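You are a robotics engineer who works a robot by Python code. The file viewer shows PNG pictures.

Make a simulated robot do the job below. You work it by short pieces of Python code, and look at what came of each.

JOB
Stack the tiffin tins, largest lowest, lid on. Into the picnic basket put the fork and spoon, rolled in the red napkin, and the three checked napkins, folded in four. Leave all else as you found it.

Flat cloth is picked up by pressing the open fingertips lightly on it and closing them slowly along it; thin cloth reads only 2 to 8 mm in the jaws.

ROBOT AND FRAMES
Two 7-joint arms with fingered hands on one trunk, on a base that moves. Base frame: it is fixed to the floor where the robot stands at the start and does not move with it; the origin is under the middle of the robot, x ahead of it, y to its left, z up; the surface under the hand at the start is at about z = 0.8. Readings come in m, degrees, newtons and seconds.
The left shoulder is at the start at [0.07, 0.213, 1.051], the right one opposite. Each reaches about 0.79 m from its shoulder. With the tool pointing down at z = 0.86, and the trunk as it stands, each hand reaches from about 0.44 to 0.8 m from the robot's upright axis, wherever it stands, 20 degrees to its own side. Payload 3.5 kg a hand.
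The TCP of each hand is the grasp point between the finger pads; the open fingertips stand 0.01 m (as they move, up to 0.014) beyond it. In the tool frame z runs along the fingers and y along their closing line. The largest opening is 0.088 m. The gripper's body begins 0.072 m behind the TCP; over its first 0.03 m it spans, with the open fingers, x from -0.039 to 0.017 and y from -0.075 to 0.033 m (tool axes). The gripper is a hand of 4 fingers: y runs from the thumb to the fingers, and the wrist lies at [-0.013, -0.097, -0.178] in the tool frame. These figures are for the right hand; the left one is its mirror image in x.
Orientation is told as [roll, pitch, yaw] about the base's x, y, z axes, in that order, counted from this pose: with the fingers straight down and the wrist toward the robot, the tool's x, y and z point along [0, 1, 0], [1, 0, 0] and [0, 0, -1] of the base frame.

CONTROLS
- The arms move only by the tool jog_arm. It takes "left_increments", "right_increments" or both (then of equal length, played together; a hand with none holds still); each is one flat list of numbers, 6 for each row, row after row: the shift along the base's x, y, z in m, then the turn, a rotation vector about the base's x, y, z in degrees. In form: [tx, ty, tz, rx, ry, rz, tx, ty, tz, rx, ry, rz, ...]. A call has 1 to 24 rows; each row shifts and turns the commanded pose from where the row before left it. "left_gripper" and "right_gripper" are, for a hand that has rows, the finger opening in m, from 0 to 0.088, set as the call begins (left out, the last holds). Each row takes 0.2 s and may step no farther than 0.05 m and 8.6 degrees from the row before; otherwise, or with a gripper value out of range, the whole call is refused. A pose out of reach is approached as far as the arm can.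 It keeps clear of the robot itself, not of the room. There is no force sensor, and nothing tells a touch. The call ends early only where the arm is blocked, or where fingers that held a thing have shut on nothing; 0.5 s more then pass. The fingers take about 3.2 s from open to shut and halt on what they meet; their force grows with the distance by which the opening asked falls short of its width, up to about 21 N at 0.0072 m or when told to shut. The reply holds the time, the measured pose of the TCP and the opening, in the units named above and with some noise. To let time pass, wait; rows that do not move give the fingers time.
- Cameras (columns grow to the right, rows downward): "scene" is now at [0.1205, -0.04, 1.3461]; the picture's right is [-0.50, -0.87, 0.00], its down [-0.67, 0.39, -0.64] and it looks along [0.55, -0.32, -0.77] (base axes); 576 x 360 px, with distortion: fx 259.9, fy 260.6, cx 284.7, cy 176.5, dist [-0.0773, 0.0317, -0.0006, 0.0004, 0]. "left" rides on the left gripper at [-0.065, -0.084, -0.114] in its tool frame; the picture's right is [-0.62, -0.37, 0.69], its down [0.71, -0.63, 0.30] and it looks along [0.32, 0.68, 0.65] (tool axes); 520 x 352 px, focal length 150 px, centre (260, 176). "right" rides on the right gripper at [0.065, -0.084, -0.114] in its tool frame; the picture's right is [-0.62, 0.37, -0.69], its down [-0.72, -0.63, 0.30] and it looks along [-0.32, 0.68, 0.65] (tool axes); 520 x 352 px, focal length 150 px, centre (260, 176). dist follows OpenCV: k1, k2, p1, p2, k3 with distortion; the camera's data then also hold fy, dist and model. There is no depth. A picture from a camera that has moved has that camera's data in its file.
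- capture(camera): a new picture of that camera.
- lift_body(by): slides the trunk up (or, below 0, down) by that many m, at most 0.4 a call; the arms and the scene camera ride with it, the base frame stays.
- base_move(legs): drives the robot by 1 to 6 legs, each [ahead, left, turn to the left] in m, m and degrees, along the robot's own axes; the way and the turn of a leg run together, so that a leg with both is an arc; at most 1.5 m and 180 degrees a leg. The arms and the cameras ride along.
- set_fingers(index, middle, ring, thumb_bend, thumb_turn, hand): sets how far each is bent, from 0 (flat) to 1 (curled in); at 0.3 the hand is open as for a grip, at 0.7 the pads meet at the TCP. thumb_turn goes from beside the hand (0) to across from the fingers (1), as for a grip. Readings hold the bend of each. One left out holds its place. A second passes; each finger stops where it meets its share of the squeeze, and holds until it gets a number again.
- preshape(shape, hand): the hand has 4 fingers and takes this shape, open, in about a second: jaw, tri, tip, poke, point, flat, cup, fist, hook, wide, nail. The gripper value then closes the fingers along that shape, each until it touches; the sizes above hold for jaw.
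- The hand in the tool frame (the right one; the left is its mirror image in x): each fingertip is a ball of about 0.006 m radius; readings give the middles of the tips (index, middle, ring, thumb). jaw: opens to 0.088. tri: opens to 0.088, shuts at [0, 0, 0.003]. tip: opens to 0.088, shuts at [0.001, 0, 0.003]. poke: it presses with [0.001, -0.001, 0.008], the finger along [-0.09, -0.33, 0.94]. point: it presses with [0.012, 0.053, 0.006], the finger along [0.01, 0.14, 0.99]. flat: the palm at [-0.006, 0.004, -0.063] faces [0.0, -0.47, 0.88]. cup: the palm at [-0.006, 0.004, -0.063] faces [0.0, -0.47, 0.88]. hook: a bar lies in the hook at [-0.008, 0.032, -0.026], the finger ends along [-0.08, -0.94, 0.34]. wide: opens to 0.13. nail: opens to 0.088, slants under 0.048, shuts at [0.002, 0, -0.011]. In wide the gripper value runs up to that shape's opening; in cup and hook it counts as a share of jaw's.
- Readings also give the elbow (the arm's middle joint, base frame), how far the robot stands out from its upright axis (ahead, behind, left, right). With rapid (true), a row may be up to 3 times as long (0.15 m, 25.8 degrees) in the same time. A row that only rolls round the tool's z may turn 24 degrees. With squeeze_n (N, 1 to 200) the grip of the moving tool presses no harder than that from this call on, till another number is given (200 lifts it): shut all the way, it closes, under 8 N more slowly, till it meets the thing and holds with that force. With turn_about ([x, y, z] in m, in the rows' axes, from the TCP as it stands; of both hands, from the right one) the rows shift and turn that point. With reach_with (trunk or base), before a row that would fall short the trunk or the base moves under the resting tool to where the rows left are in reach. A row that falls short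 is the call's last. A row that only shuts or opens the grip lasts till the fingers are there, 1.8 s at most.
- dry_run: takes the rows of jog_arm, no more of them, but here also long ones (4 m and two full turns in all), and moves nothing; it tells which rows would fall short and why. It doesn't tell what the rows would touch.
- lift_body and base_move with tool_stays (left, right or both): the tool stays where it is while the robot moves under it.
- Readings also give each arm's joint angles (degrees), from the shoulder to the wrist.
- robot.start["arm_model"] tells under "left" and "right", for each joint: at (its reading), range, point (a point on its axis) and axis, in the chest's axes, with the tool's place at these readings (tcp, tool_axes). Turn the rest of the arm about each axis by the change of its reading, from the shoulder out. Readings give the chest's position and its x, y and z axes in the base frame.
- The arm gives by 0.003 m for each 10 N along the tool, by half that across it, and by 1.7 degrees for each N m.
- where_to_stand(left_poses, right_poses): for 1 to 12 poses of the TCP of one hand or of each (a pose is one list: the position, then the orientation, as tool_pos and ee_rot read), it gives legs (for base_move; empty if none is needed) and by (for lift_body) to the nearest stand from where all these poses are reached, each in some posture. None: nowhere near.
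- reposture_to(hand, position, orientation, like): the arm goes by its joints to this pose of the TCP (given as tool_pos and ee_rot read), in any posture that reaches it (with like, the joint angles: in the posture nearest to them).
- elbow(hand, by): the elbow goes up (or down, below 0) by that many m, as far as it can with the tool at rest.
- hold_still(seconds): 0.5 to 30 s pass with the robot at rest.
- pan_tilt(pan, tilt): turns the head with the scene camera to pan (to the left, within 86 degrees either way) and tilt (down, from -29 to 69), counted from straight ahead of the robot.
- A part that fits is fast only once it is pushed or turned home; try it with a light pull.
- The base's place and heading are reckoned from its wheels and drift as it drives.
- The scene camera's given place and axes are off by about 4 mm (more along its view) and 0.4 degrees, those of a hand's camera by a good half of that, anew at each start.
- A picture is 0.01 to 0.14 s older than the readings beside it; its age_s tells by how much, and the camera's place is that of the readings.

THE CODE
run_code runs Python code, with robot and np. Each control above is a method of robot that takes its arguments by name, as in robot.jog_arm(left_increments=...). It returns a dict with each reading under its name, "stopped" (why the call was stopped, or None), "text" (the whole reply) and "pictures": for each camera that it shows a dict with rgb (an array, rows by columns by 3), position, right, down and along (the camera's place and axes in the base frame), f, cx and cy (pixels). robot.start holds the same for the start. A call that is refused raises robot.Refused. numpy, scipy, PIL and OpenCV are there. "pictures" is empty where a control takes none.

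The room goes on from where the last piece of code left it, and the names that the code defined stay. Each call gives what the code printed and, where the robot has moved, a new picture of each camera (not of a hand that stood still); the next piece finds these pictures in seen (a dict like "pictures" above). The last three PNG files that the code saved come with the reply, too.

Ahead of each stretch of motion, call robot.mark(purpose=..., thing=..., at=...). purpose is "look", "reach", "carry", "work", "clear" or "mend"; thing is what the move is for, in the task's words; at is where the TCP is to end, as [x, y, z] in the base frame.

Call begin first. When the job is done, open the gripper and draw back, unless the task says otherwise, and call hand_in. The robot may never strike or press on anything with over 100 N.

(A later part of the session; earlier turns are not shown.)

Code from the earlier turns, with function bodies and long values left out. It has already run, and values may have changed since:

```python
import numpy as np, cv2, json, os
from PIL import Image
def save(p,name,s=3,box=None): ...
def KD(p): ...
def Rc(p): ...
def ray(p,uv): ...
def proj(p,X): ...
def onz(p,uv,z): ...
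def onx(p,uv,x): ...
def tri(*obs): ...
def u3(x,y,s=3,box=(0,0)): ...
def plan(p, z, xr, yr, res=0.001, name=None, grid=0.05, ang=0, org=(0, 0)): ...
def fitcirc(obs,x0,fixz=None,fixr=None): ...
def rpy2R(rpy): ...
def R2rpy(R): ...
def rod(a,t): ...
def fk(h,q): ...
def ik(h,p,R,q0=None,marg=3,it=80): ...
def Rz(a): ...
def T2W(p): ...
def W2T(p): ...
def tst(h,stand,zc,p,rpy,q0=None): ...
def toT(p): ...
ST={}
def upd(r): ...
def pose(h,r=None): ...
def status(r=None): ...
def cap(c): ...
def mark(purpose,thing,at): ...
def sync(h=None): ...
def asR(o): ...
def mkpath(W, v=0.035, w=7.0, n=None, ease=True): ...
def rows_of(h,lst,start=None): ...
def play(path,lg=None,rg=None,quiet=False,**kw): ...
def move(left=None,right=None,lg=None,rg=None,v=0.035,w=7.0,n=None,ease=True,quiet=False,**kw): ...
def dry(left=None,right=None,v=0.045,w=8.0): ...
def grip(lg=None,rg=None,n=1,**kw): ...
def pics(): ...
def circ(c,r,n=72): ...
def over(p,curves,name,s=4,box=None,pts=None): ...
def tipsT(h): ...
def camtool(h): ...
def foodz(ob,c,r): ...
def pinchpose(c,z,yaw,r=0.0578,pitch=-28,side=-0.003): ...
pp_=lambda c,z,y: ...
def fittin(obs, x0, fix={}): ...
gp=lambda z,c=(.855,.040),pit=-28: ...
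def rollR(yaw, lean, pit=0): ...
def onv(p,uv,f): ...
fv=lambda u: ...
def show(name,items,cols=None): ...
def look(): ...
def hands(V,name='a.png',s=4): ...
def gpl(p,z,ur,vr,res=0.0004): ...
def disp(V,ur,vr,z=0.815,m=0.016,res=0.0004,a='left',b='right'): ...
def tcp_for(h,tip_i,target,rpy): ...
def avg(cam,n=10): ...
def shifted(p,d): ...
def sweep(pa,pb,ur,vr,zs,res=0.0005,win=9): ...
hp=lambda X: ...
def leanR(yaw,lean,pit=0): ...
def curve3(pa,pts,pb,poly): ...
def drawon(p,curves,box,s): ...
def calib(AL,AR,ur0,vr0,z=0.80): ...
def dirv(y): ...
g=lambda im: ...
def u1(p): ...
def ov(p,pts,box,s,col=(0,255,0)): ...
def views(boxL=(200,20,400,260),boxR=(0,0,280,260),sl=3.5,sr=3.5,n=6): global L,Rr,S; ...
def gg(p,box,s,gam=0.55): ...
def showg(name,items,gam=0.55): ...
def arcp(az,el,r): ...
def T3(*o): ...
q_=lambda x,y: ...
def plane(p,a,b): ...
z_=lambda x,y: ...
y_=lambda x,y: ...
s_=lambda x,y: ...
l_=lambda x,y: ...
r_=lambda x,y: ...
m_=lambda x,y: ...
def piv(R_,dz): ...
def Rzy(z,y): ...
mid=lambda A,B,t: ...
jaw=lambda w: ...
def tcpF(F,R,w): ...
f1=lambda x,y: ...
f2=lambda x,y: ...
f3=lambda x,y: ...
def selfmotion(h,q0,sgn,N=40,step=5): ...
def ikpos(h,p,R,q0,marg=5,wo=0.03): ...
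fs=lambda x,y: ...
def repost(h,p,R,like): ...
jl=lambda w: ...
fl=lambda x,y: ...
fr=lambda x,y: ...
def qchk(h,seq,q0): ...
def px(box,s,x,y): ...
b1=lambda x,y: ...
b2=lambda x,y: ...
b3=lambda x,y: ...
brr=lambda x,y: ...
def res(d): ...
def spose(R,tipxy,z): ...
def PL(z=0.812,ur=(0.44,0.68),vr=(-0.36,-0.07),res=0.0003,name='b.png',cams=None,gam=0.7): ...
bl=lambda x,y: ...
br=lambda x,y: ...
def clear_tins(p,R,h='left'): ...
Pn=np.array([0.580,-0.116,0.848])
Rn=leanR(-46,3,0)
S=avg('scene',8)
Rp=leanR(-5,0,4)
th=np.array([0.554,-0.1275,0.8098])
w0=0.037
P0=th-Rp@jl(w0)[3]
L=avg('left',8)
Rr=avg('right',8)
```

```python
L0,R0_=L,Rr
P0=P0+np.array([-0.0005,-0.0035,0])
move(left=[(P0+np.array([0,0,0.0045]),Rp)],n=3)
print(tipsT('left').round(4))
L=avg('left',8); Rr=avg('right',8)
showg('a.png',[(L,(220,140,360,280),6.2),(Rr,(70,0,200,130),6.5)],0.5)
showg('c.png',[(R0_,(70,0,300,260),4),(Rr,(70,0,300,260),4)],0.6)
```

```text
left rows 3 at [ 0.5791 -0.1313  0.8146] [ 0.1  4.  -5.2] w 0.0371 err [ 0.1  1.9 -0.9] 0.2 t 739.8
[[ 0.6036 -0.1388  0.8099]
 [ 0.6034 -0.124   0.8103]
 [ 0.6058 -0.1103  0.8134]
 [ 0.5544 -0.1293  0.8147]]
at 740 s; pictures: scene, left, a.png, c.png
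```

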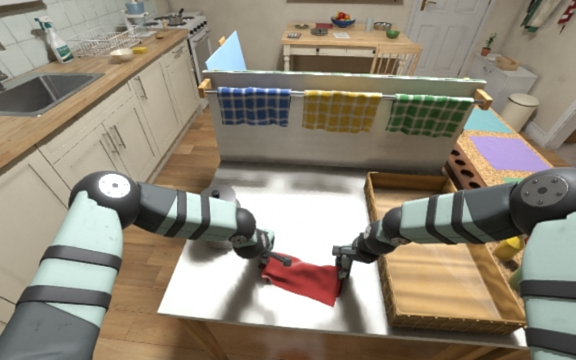

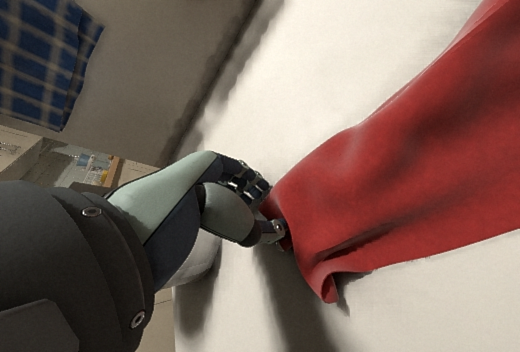

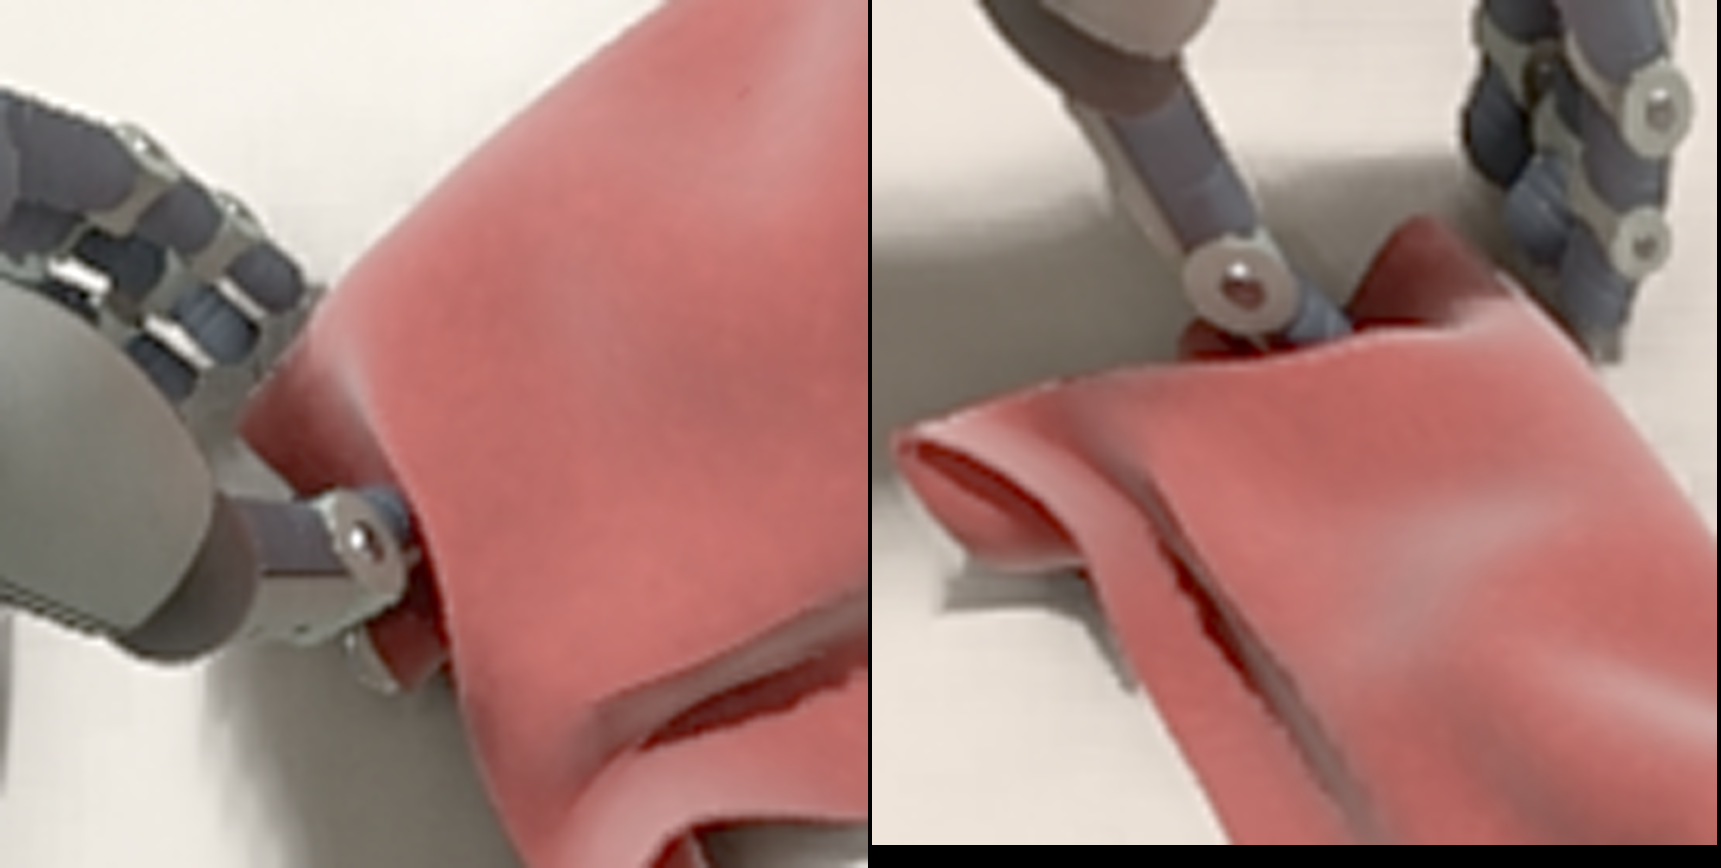

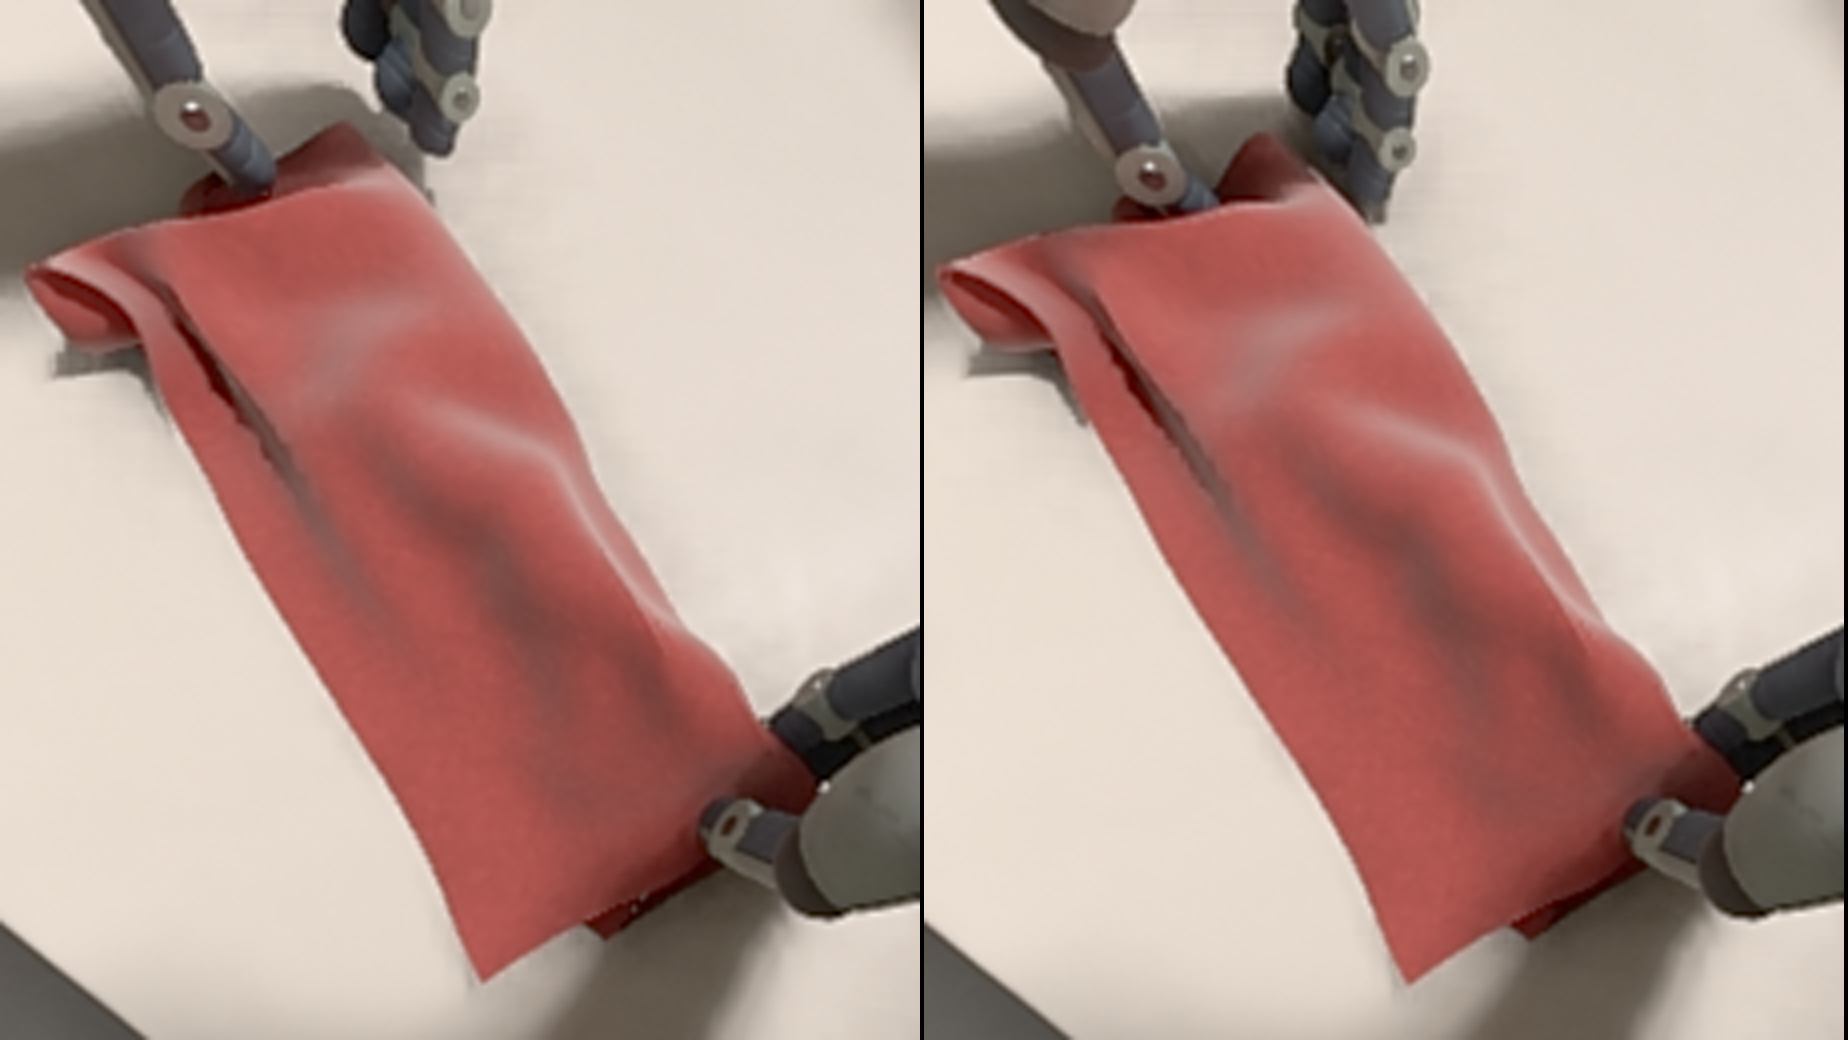

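```python
mark('work','red napkin',[0.566,-0.131,0.811])
Rp=leanR(-5,0,2.5)
th=np.array([0.5538,-0.1312,0.8085])
P1=th-Rp@jl(w0)[3]
move(left=[(P1,Rp)],n=2)
print(tipsT('left').round(4))
P2=th-Rp@jl(0.011)[3]
move(left=[(P2,Rp)],lg=0.0,n=5,ease=False,squeeze_n=10)
print(tipsT('left').round(4))
grip(lg=0.0,squeeze_n=10)
print(tipsT('left').round(4)); status()
L=avg('left',8); Rr=avg('right',8)
showg('a.png',[(L,(220,140,360,280),6.2),(Rr,(70,0,200,130),6.5)],0.5)
showg('c.png',[(R0_,(70,0,300,260),4),(Rr,(70,0,300,260),4)],0.6)
```

```text
left rows 2 at [ 0.5798 -0.132   0.8103] [-0.2  2.7 -5.1] w 0.0371 err [ 0.5  1.4 -0.1] 0.3 t 740.5
[[ 0.6044 -0.1394  0.8062]
 [ 0.6042 -0.1247  0.8064]
 [ 0.6065 -0.1109  0.8096]
 [ 0.5552 -0.13    0.8099]]
left rows 5 at [ 0.5669 -0.1303  0.8113] [-0.1  2.7 -5.1] w 0.0073 err [0.6 2.  0.3] 0.2 t 741.9
[[ 0.5757 -0.1366  0.8064]
 [ 0.5782 -0.1216  0.8069]
 [ 0.5803 -0.1081  0.8102]
 [ 0.5516 -0.129   0.8089]]
left rows 1 at [ 0.5669 -0.1302  0.8112] [-0.1  2.7 -5.2] w 0.0018 err [0.5 2.1 0.2] 0.3 t 742.6
[[ 0.5714 -0.1359  0.8071]
 [ 0.5698 -0.1218  0.8063]
 [ 0.5707 -0.107   0.8114]
 [ 0.5506 -0.1284  0.8091]]
t 742.6 stopped None base [ 0.0544 -0.2265] -0.1 zc 1.1693
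  left [ 0.5669 -0.1302  0.8112] [-0.1  2.7 -5.2] w 0.0018 jaw q [101.2, 19.0, 47.8, 102.4, 40.7, 30.4, -17.1] elb [0.41 0.07 1.21]
  right [ 0.526  -0.3301  0.8317] [15.3 25.1  7. ] w 0.0077 jaw q [114.3, 17.6, 29.0, 100.6, 18.8, -6.0, -9.0] elb [ 0.39 -0.51  1.26]
at 743 s; pictures: scene, left, a.png, c.png
```

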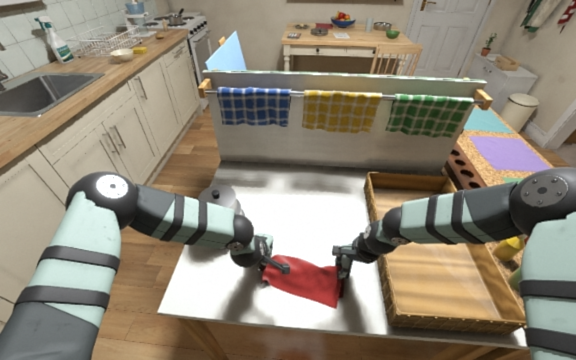

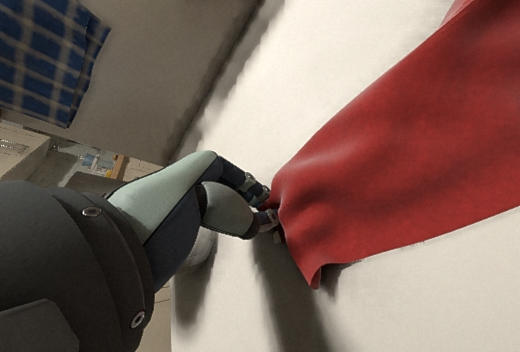

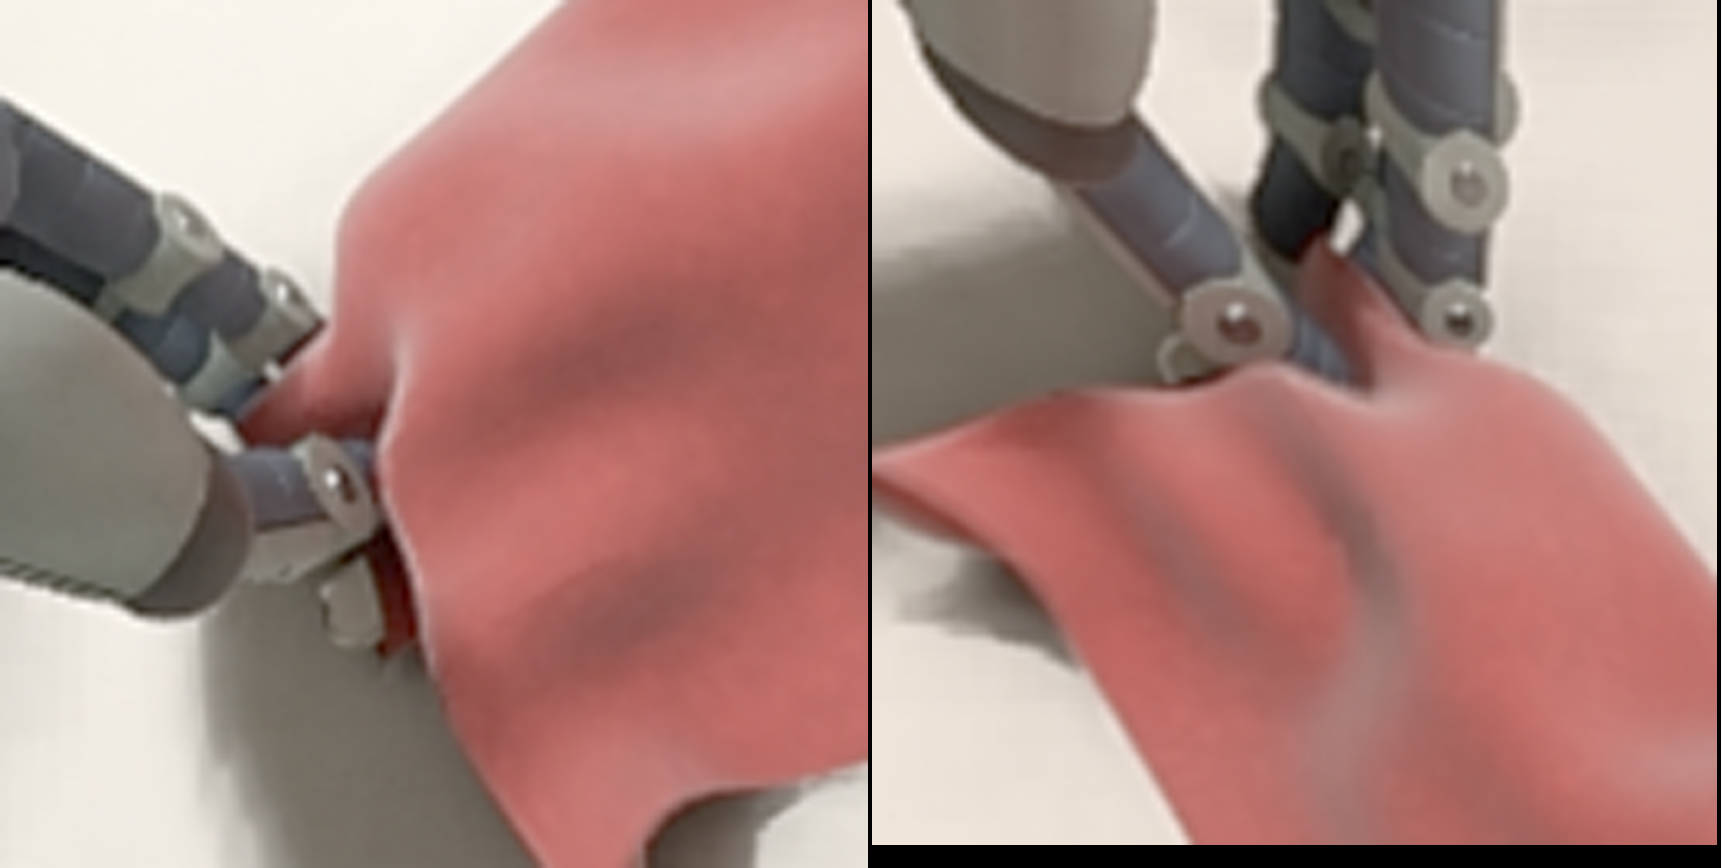

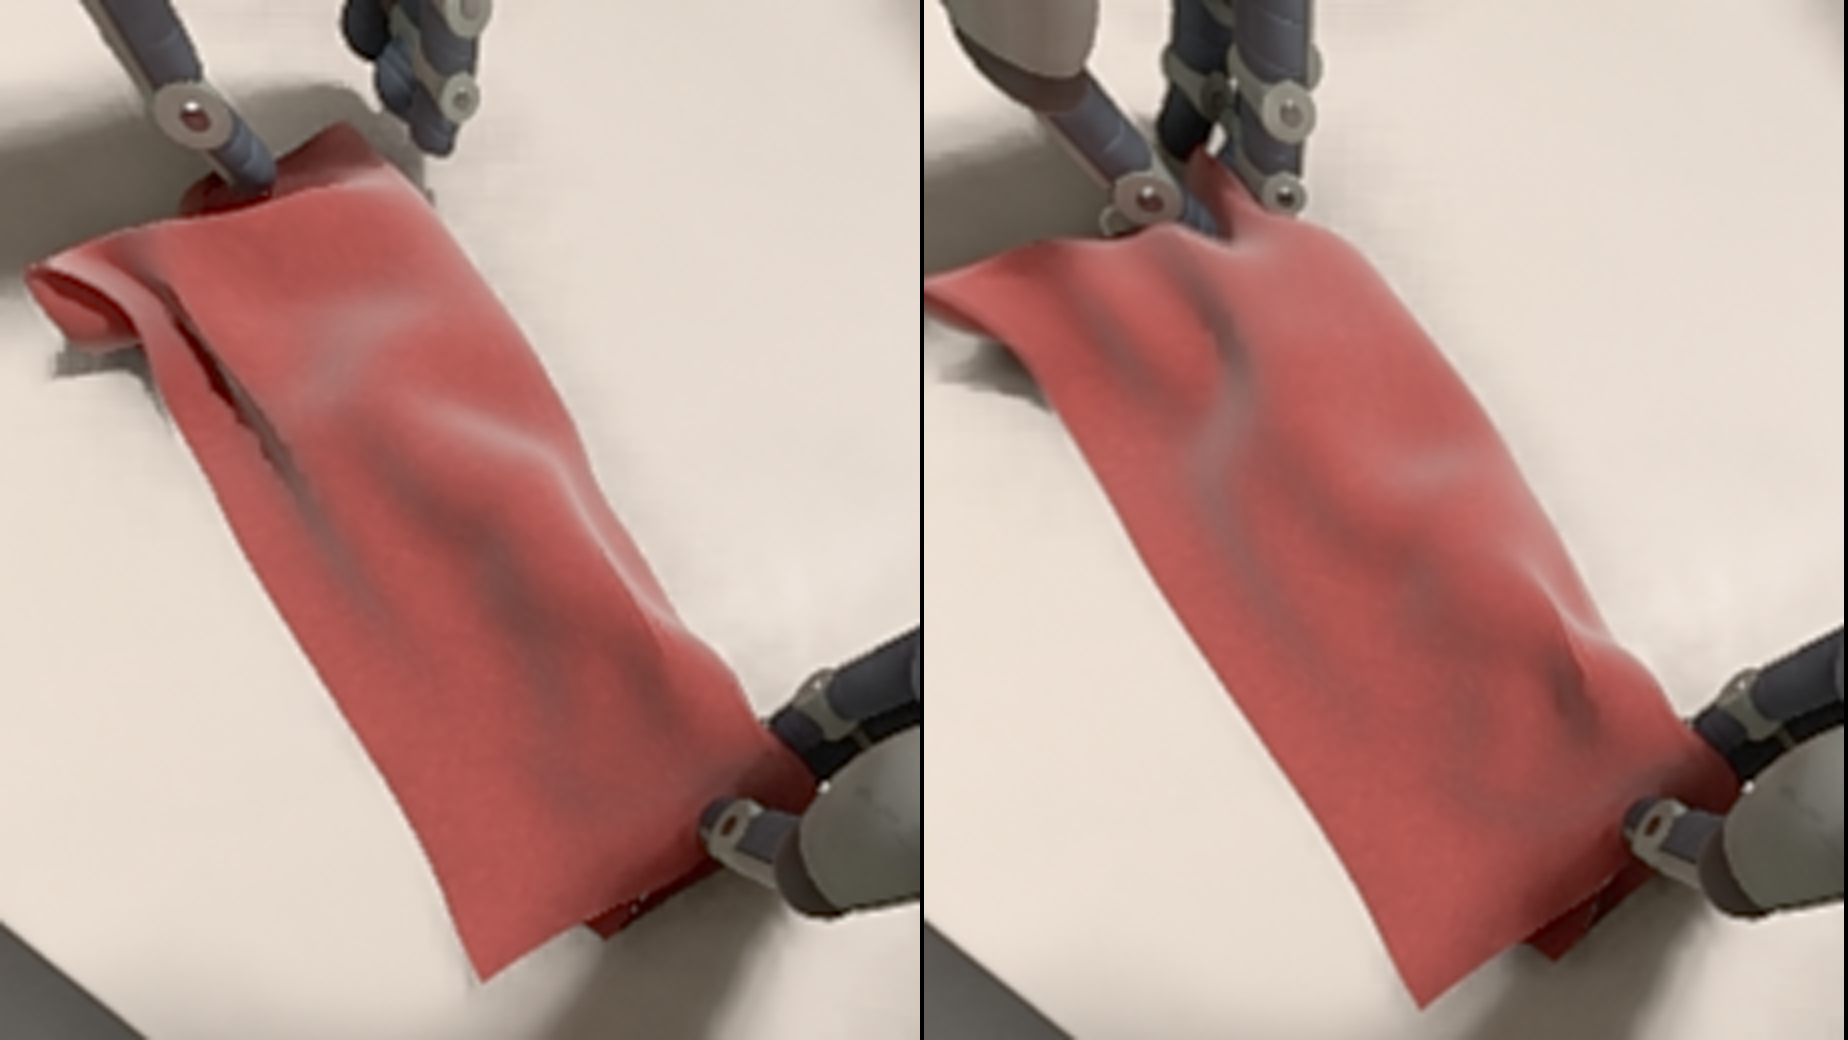

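```python
def gaps(h):
    t=np.array(ST[h+'_fingertips']);return (np.linalg.norm(t[:3]-t[3],axis=1)-0.012).round(4),t.round(4)
print(gaps('left'),gaps('right'))
L=avg('left',16); Rr=avg('right',16)
showg('a.png',[(L,(245,175,315,265),11),(Rr,(185,175,285,265),11)],0.42)
PL(z=0.812)
```

```text
(array([0.0102, 0.0085, 0.0175]), array([[-0.0053,  0.0052,  0.0039],
       [ 0.0086,  0.0023,  0.0048],
       [ 0.0234,  0.0017, -0.0003],
       [ 0.0003, -0.0163,  0.0029]])) (array([0.0012, 0.0037, 0.014 ]), array([[ 0.0061,  0.0078,  0.0026],
       [-0.0087,  0.0077,  0.0022],
       [-0.0237,  0.0029, -0.0007],
       [ 0.0013, -0.0041, -0.0003]]))
at 743 s; pictures: a.png, b.png
```

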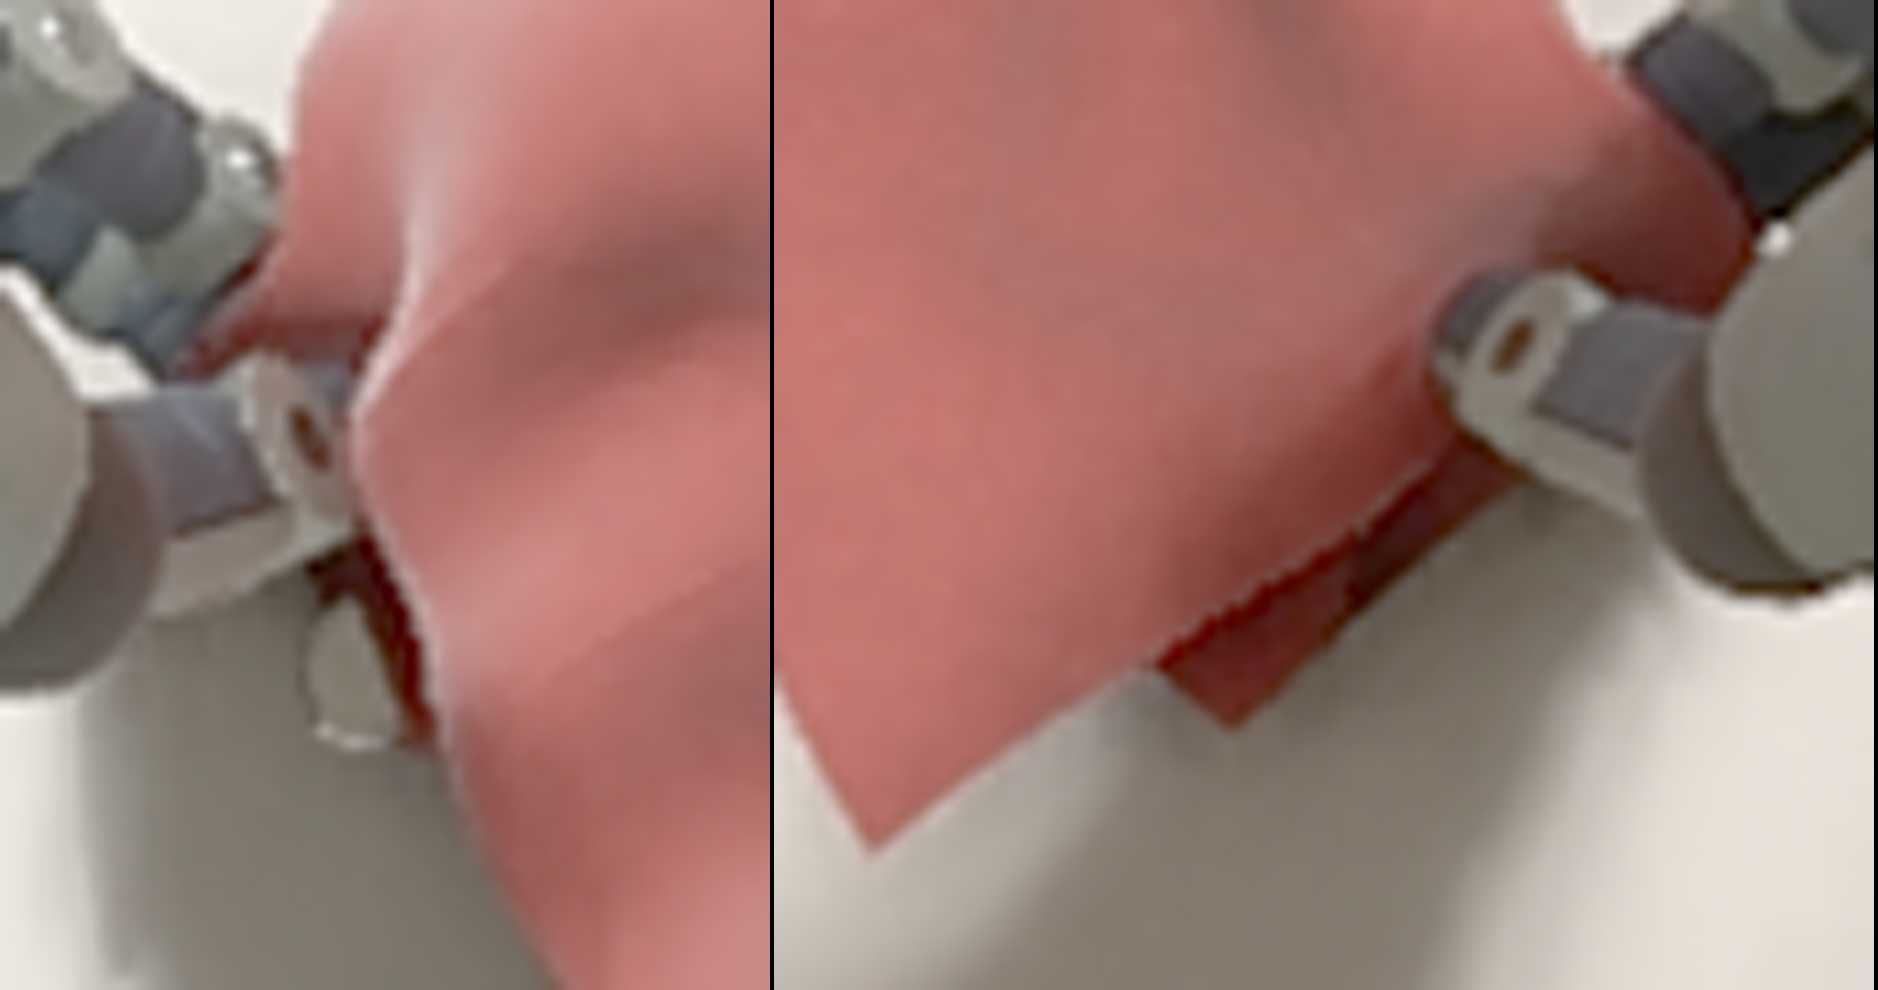

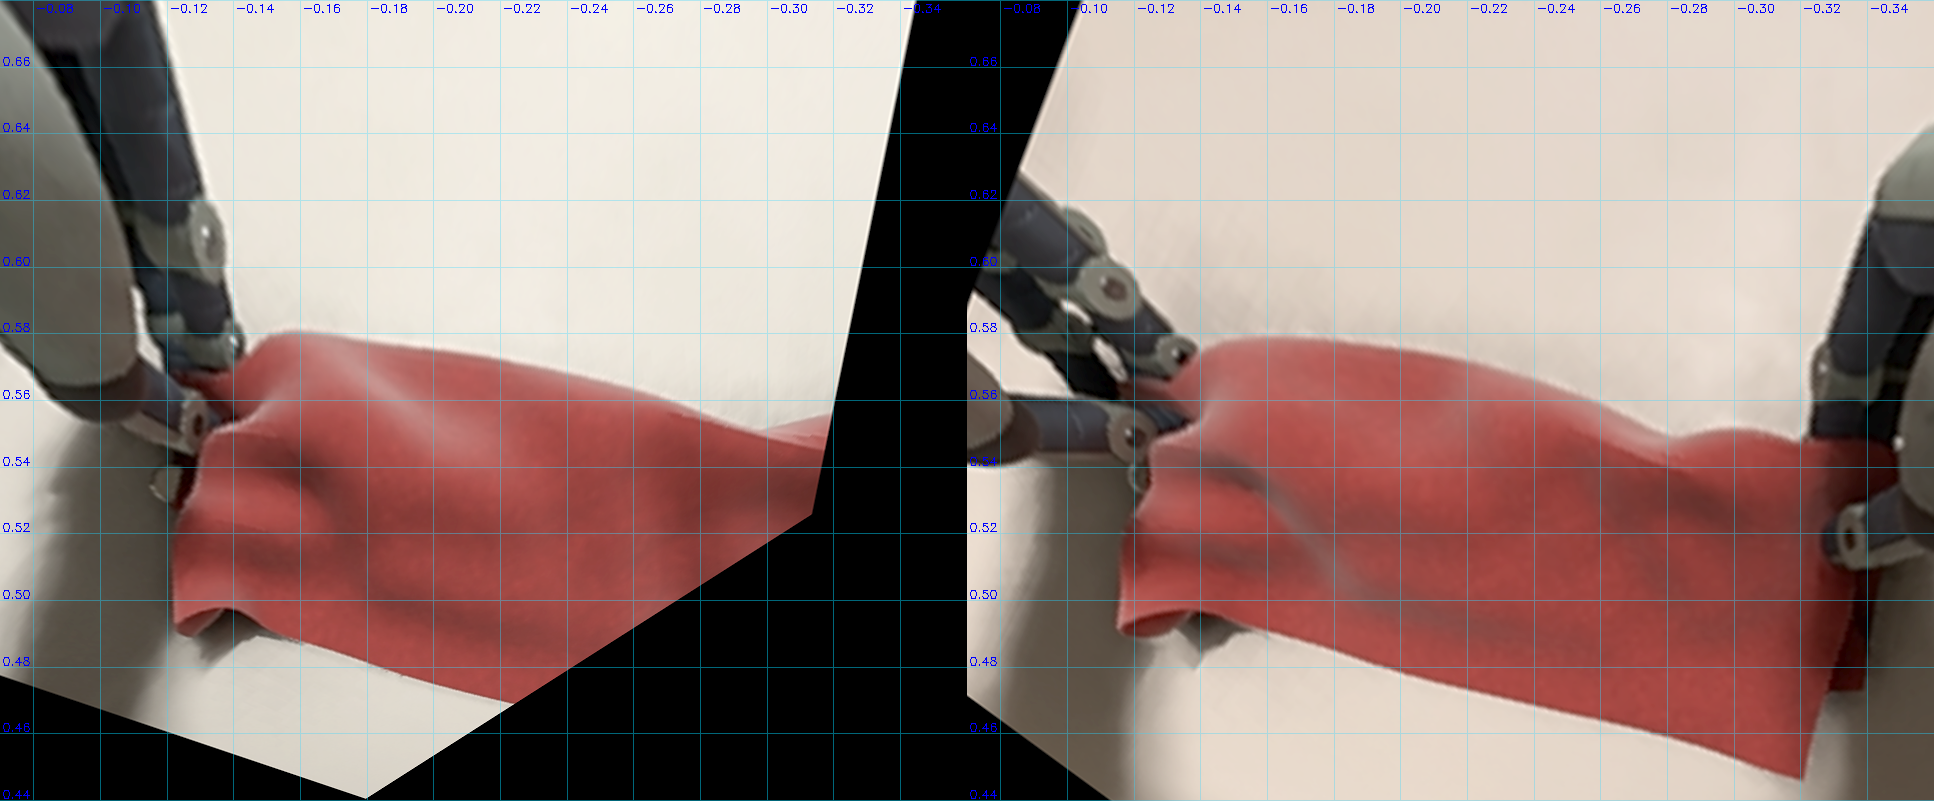

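```python
print(tipsT('right').round(4))
for y,l,pt in [(0,-14,26),(35,-25,15),(50,-25,10),(60,-30,10)]:
    R=leanR(y,l,pt);p=np.array([0.54,-0.345,0.845])
    print(y,l,pt,(p+R@np.array([0.065,-0.084,-0.114])).round(3),(p+R@np.array([-0.013,-0.097,-0.178])).round(3))
    qchk('right',[(p,R)],ST['right_joint angles'])
```

```text
[[ 0.5318 -0.3227  0.8276]
 [ 0.532  -0.3372  0.8244]
 [ 0.529  -0.3529  0.8254]
 [ 0.5224 -0.3293  0.834 ]]
0 -14 26 [ 0.514 -0.316  0.996] [ 0.531 -0.407  1.038]
[115.  19.  28.  97.  19. -10. -11.] 0.0 [ 0.39 -0.52  1.27]
35 -25 15 [ 0.496 -0.372  0.992] [ 0.556 -0.45   1.018]
[110.  25.  25.  89.  -1. -25. -43.] 0.0 [ 0.39 -0.55  1.24]
50 -25 10 [ 0.495 -0.39   0.987] [ 0.57  -0.454  1.014]
[108.  24.  24.  84.  -6. -33. -53.] 0.0 [ 0.39 -0.55  1.23]
60 -30 10 [ 0.515 -0.403  0.987] [ 0.601 -0.455  1.005]
[103.  21.  26.  73.  -9. -48. -57.] 0.0001 [ 0.4  -0.53  1.21]
at 743 s; pictures: none, as the robot has not moved
```

```python
mark('mend','red napkin',[0.545,-0.345,0.84])
move(right=[(np.array([0.538,-0.333,0.828]),leanR(-4,-14,28)),(np.array([0.548,-0.337,0.822]),leanR(-6,-12,28))],v=0.012)
move(right=[(np.array([0.549,-0.339,0.823]),leanR(-6,-12,24))],rg=0.03,n=4,ease=False)
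move(right=[(np.array([0.548,-0.346,0.84]),leanR(8,-16,16)),(np.array([0.552,-0.352,0.848]),leanR(48,-28,8))],rg=0.05,v=0.02)
L=avg('left',8); Rr=avg('right',12)
showg('a.png',[(Rr,(120,120,320,320),5)],0.45)
PL(z=0.808,ur=(0.44,0.60),vr=(-0.37,-0.23),res=0.00015,cams=[Rr])
```

```text
right rows 4 at [ 0.5476 -0.337   0.8224] [13.4 27.5  0.5] w 0.0077 err [-0.4 -0.   0.4] 0.3 t 744.5
right rows 4 at [ 0.5491 -0.3393  0.8229] [12.9 23.5 -0.6] w 0.0297 err [ 0.1 -0.3 -0.1] 0.3 t 745.8
right rows 9 at [ 0.5521 -0.353   0.8475] [28.1  7.2 51.8] w 0.0479 err [ 0.1 -1.  -0.5] 0.2 t 748.0
at 748 s; pictures: scene, right, a.png, b.png
```

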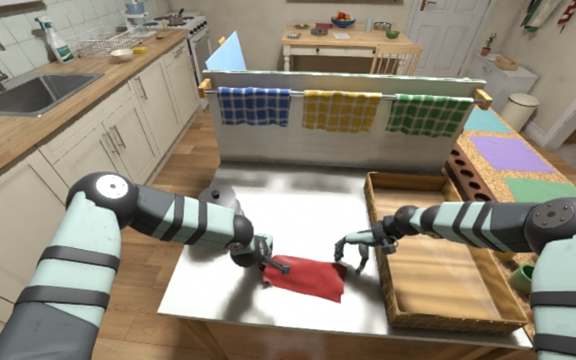

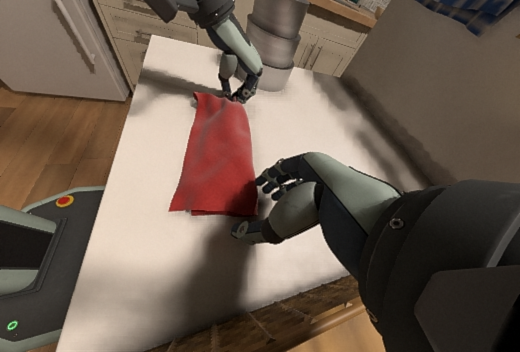

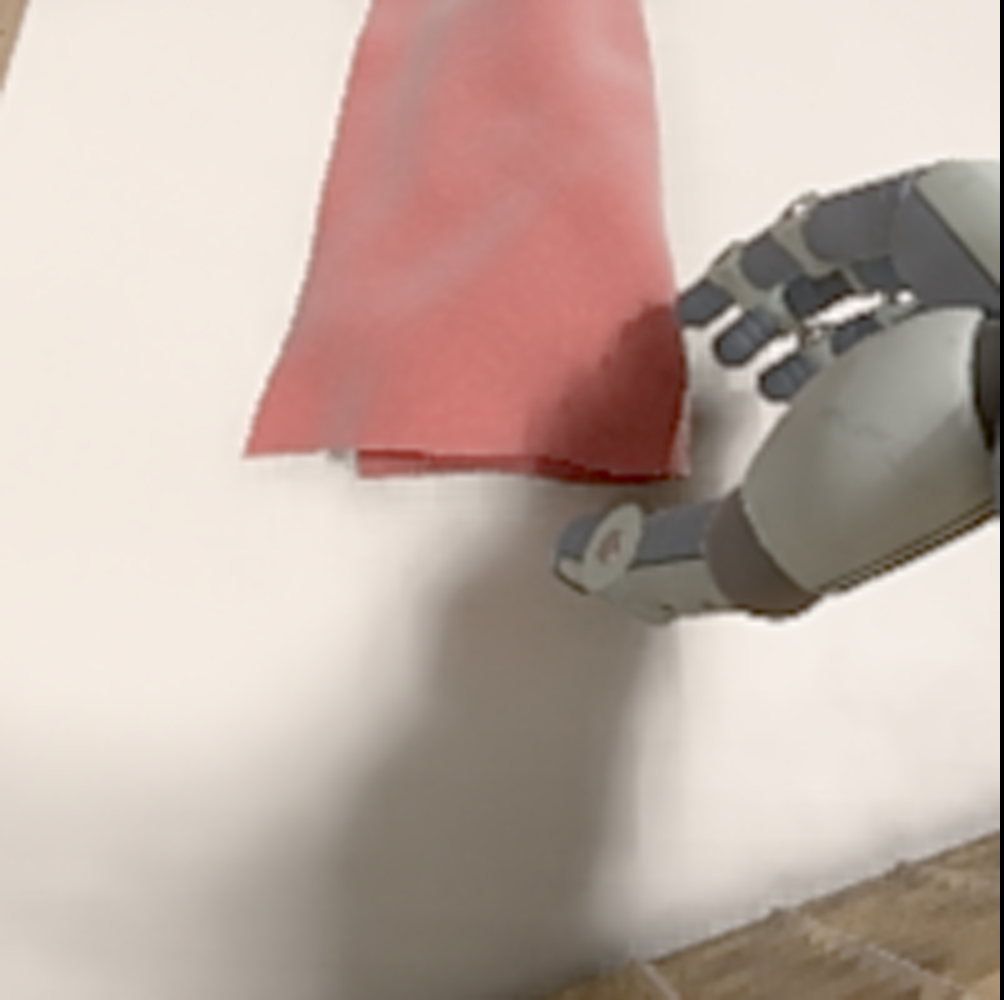

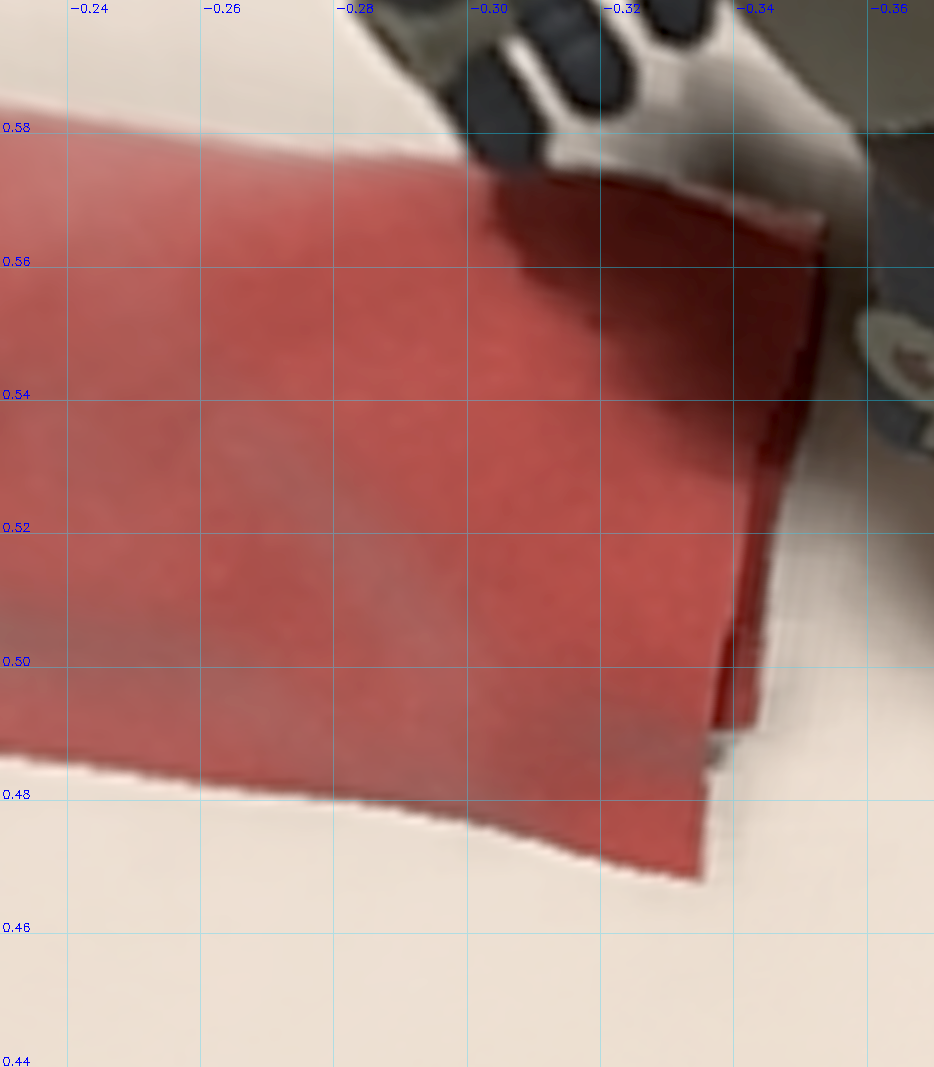

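```python
Rr=avg('right',40)
showg('a.png',[(Rr,(160,190,270,230),17)],0.4)
# relief of the cloth: red channel contrast
im=plan(Rr|{'rgb':Rr['rgb'].astype('f4')},0.814,(0.46,0.60),(-0.37,-0.11),0.00015,grid=0)
def rel(ch,s1,s2,k):
    a=np.log(np.maximum(ch,1));return np.clip(128+k*(cv2.GaussianBlur(a,(0,0),s1)-cv2.GaussianBlur(a,(0,0),s2)),0,255).astype('u1')
o=np.vstack([rel(im[...,0],6,60,1500),rel(im[...,1],6,60,900)])
o=np.dstack([o]*3).copy()
for k in (0,1):
    for u in np.arange(0.46,0.601,0.02):
        i=int((0.60-u)/0.00015)+k*im.shape[0];cv2.line(o,(0,i),(30,i),(255,0,0),1);cv2.putText(o,'%.2f'%u,(32,i+4),0,0.5,(255,0,0),1)
    for v in np.arange(-0.36,-0.11,0.02):
        j=int((-0.11-v)/0.00015);cv2.line(o,(j,k*im.shape[0]),(j,k*im.shape[0]+30),(255,0,0),1);cv2.putText(o,'%.2f'%v,(j+2,k*im.shape[0]+44),0,0.5,(255,0,0),1)
Image.fromarray(o).save('c.png')
```

```text
at 748 s; pictures: a.png, c.png
```

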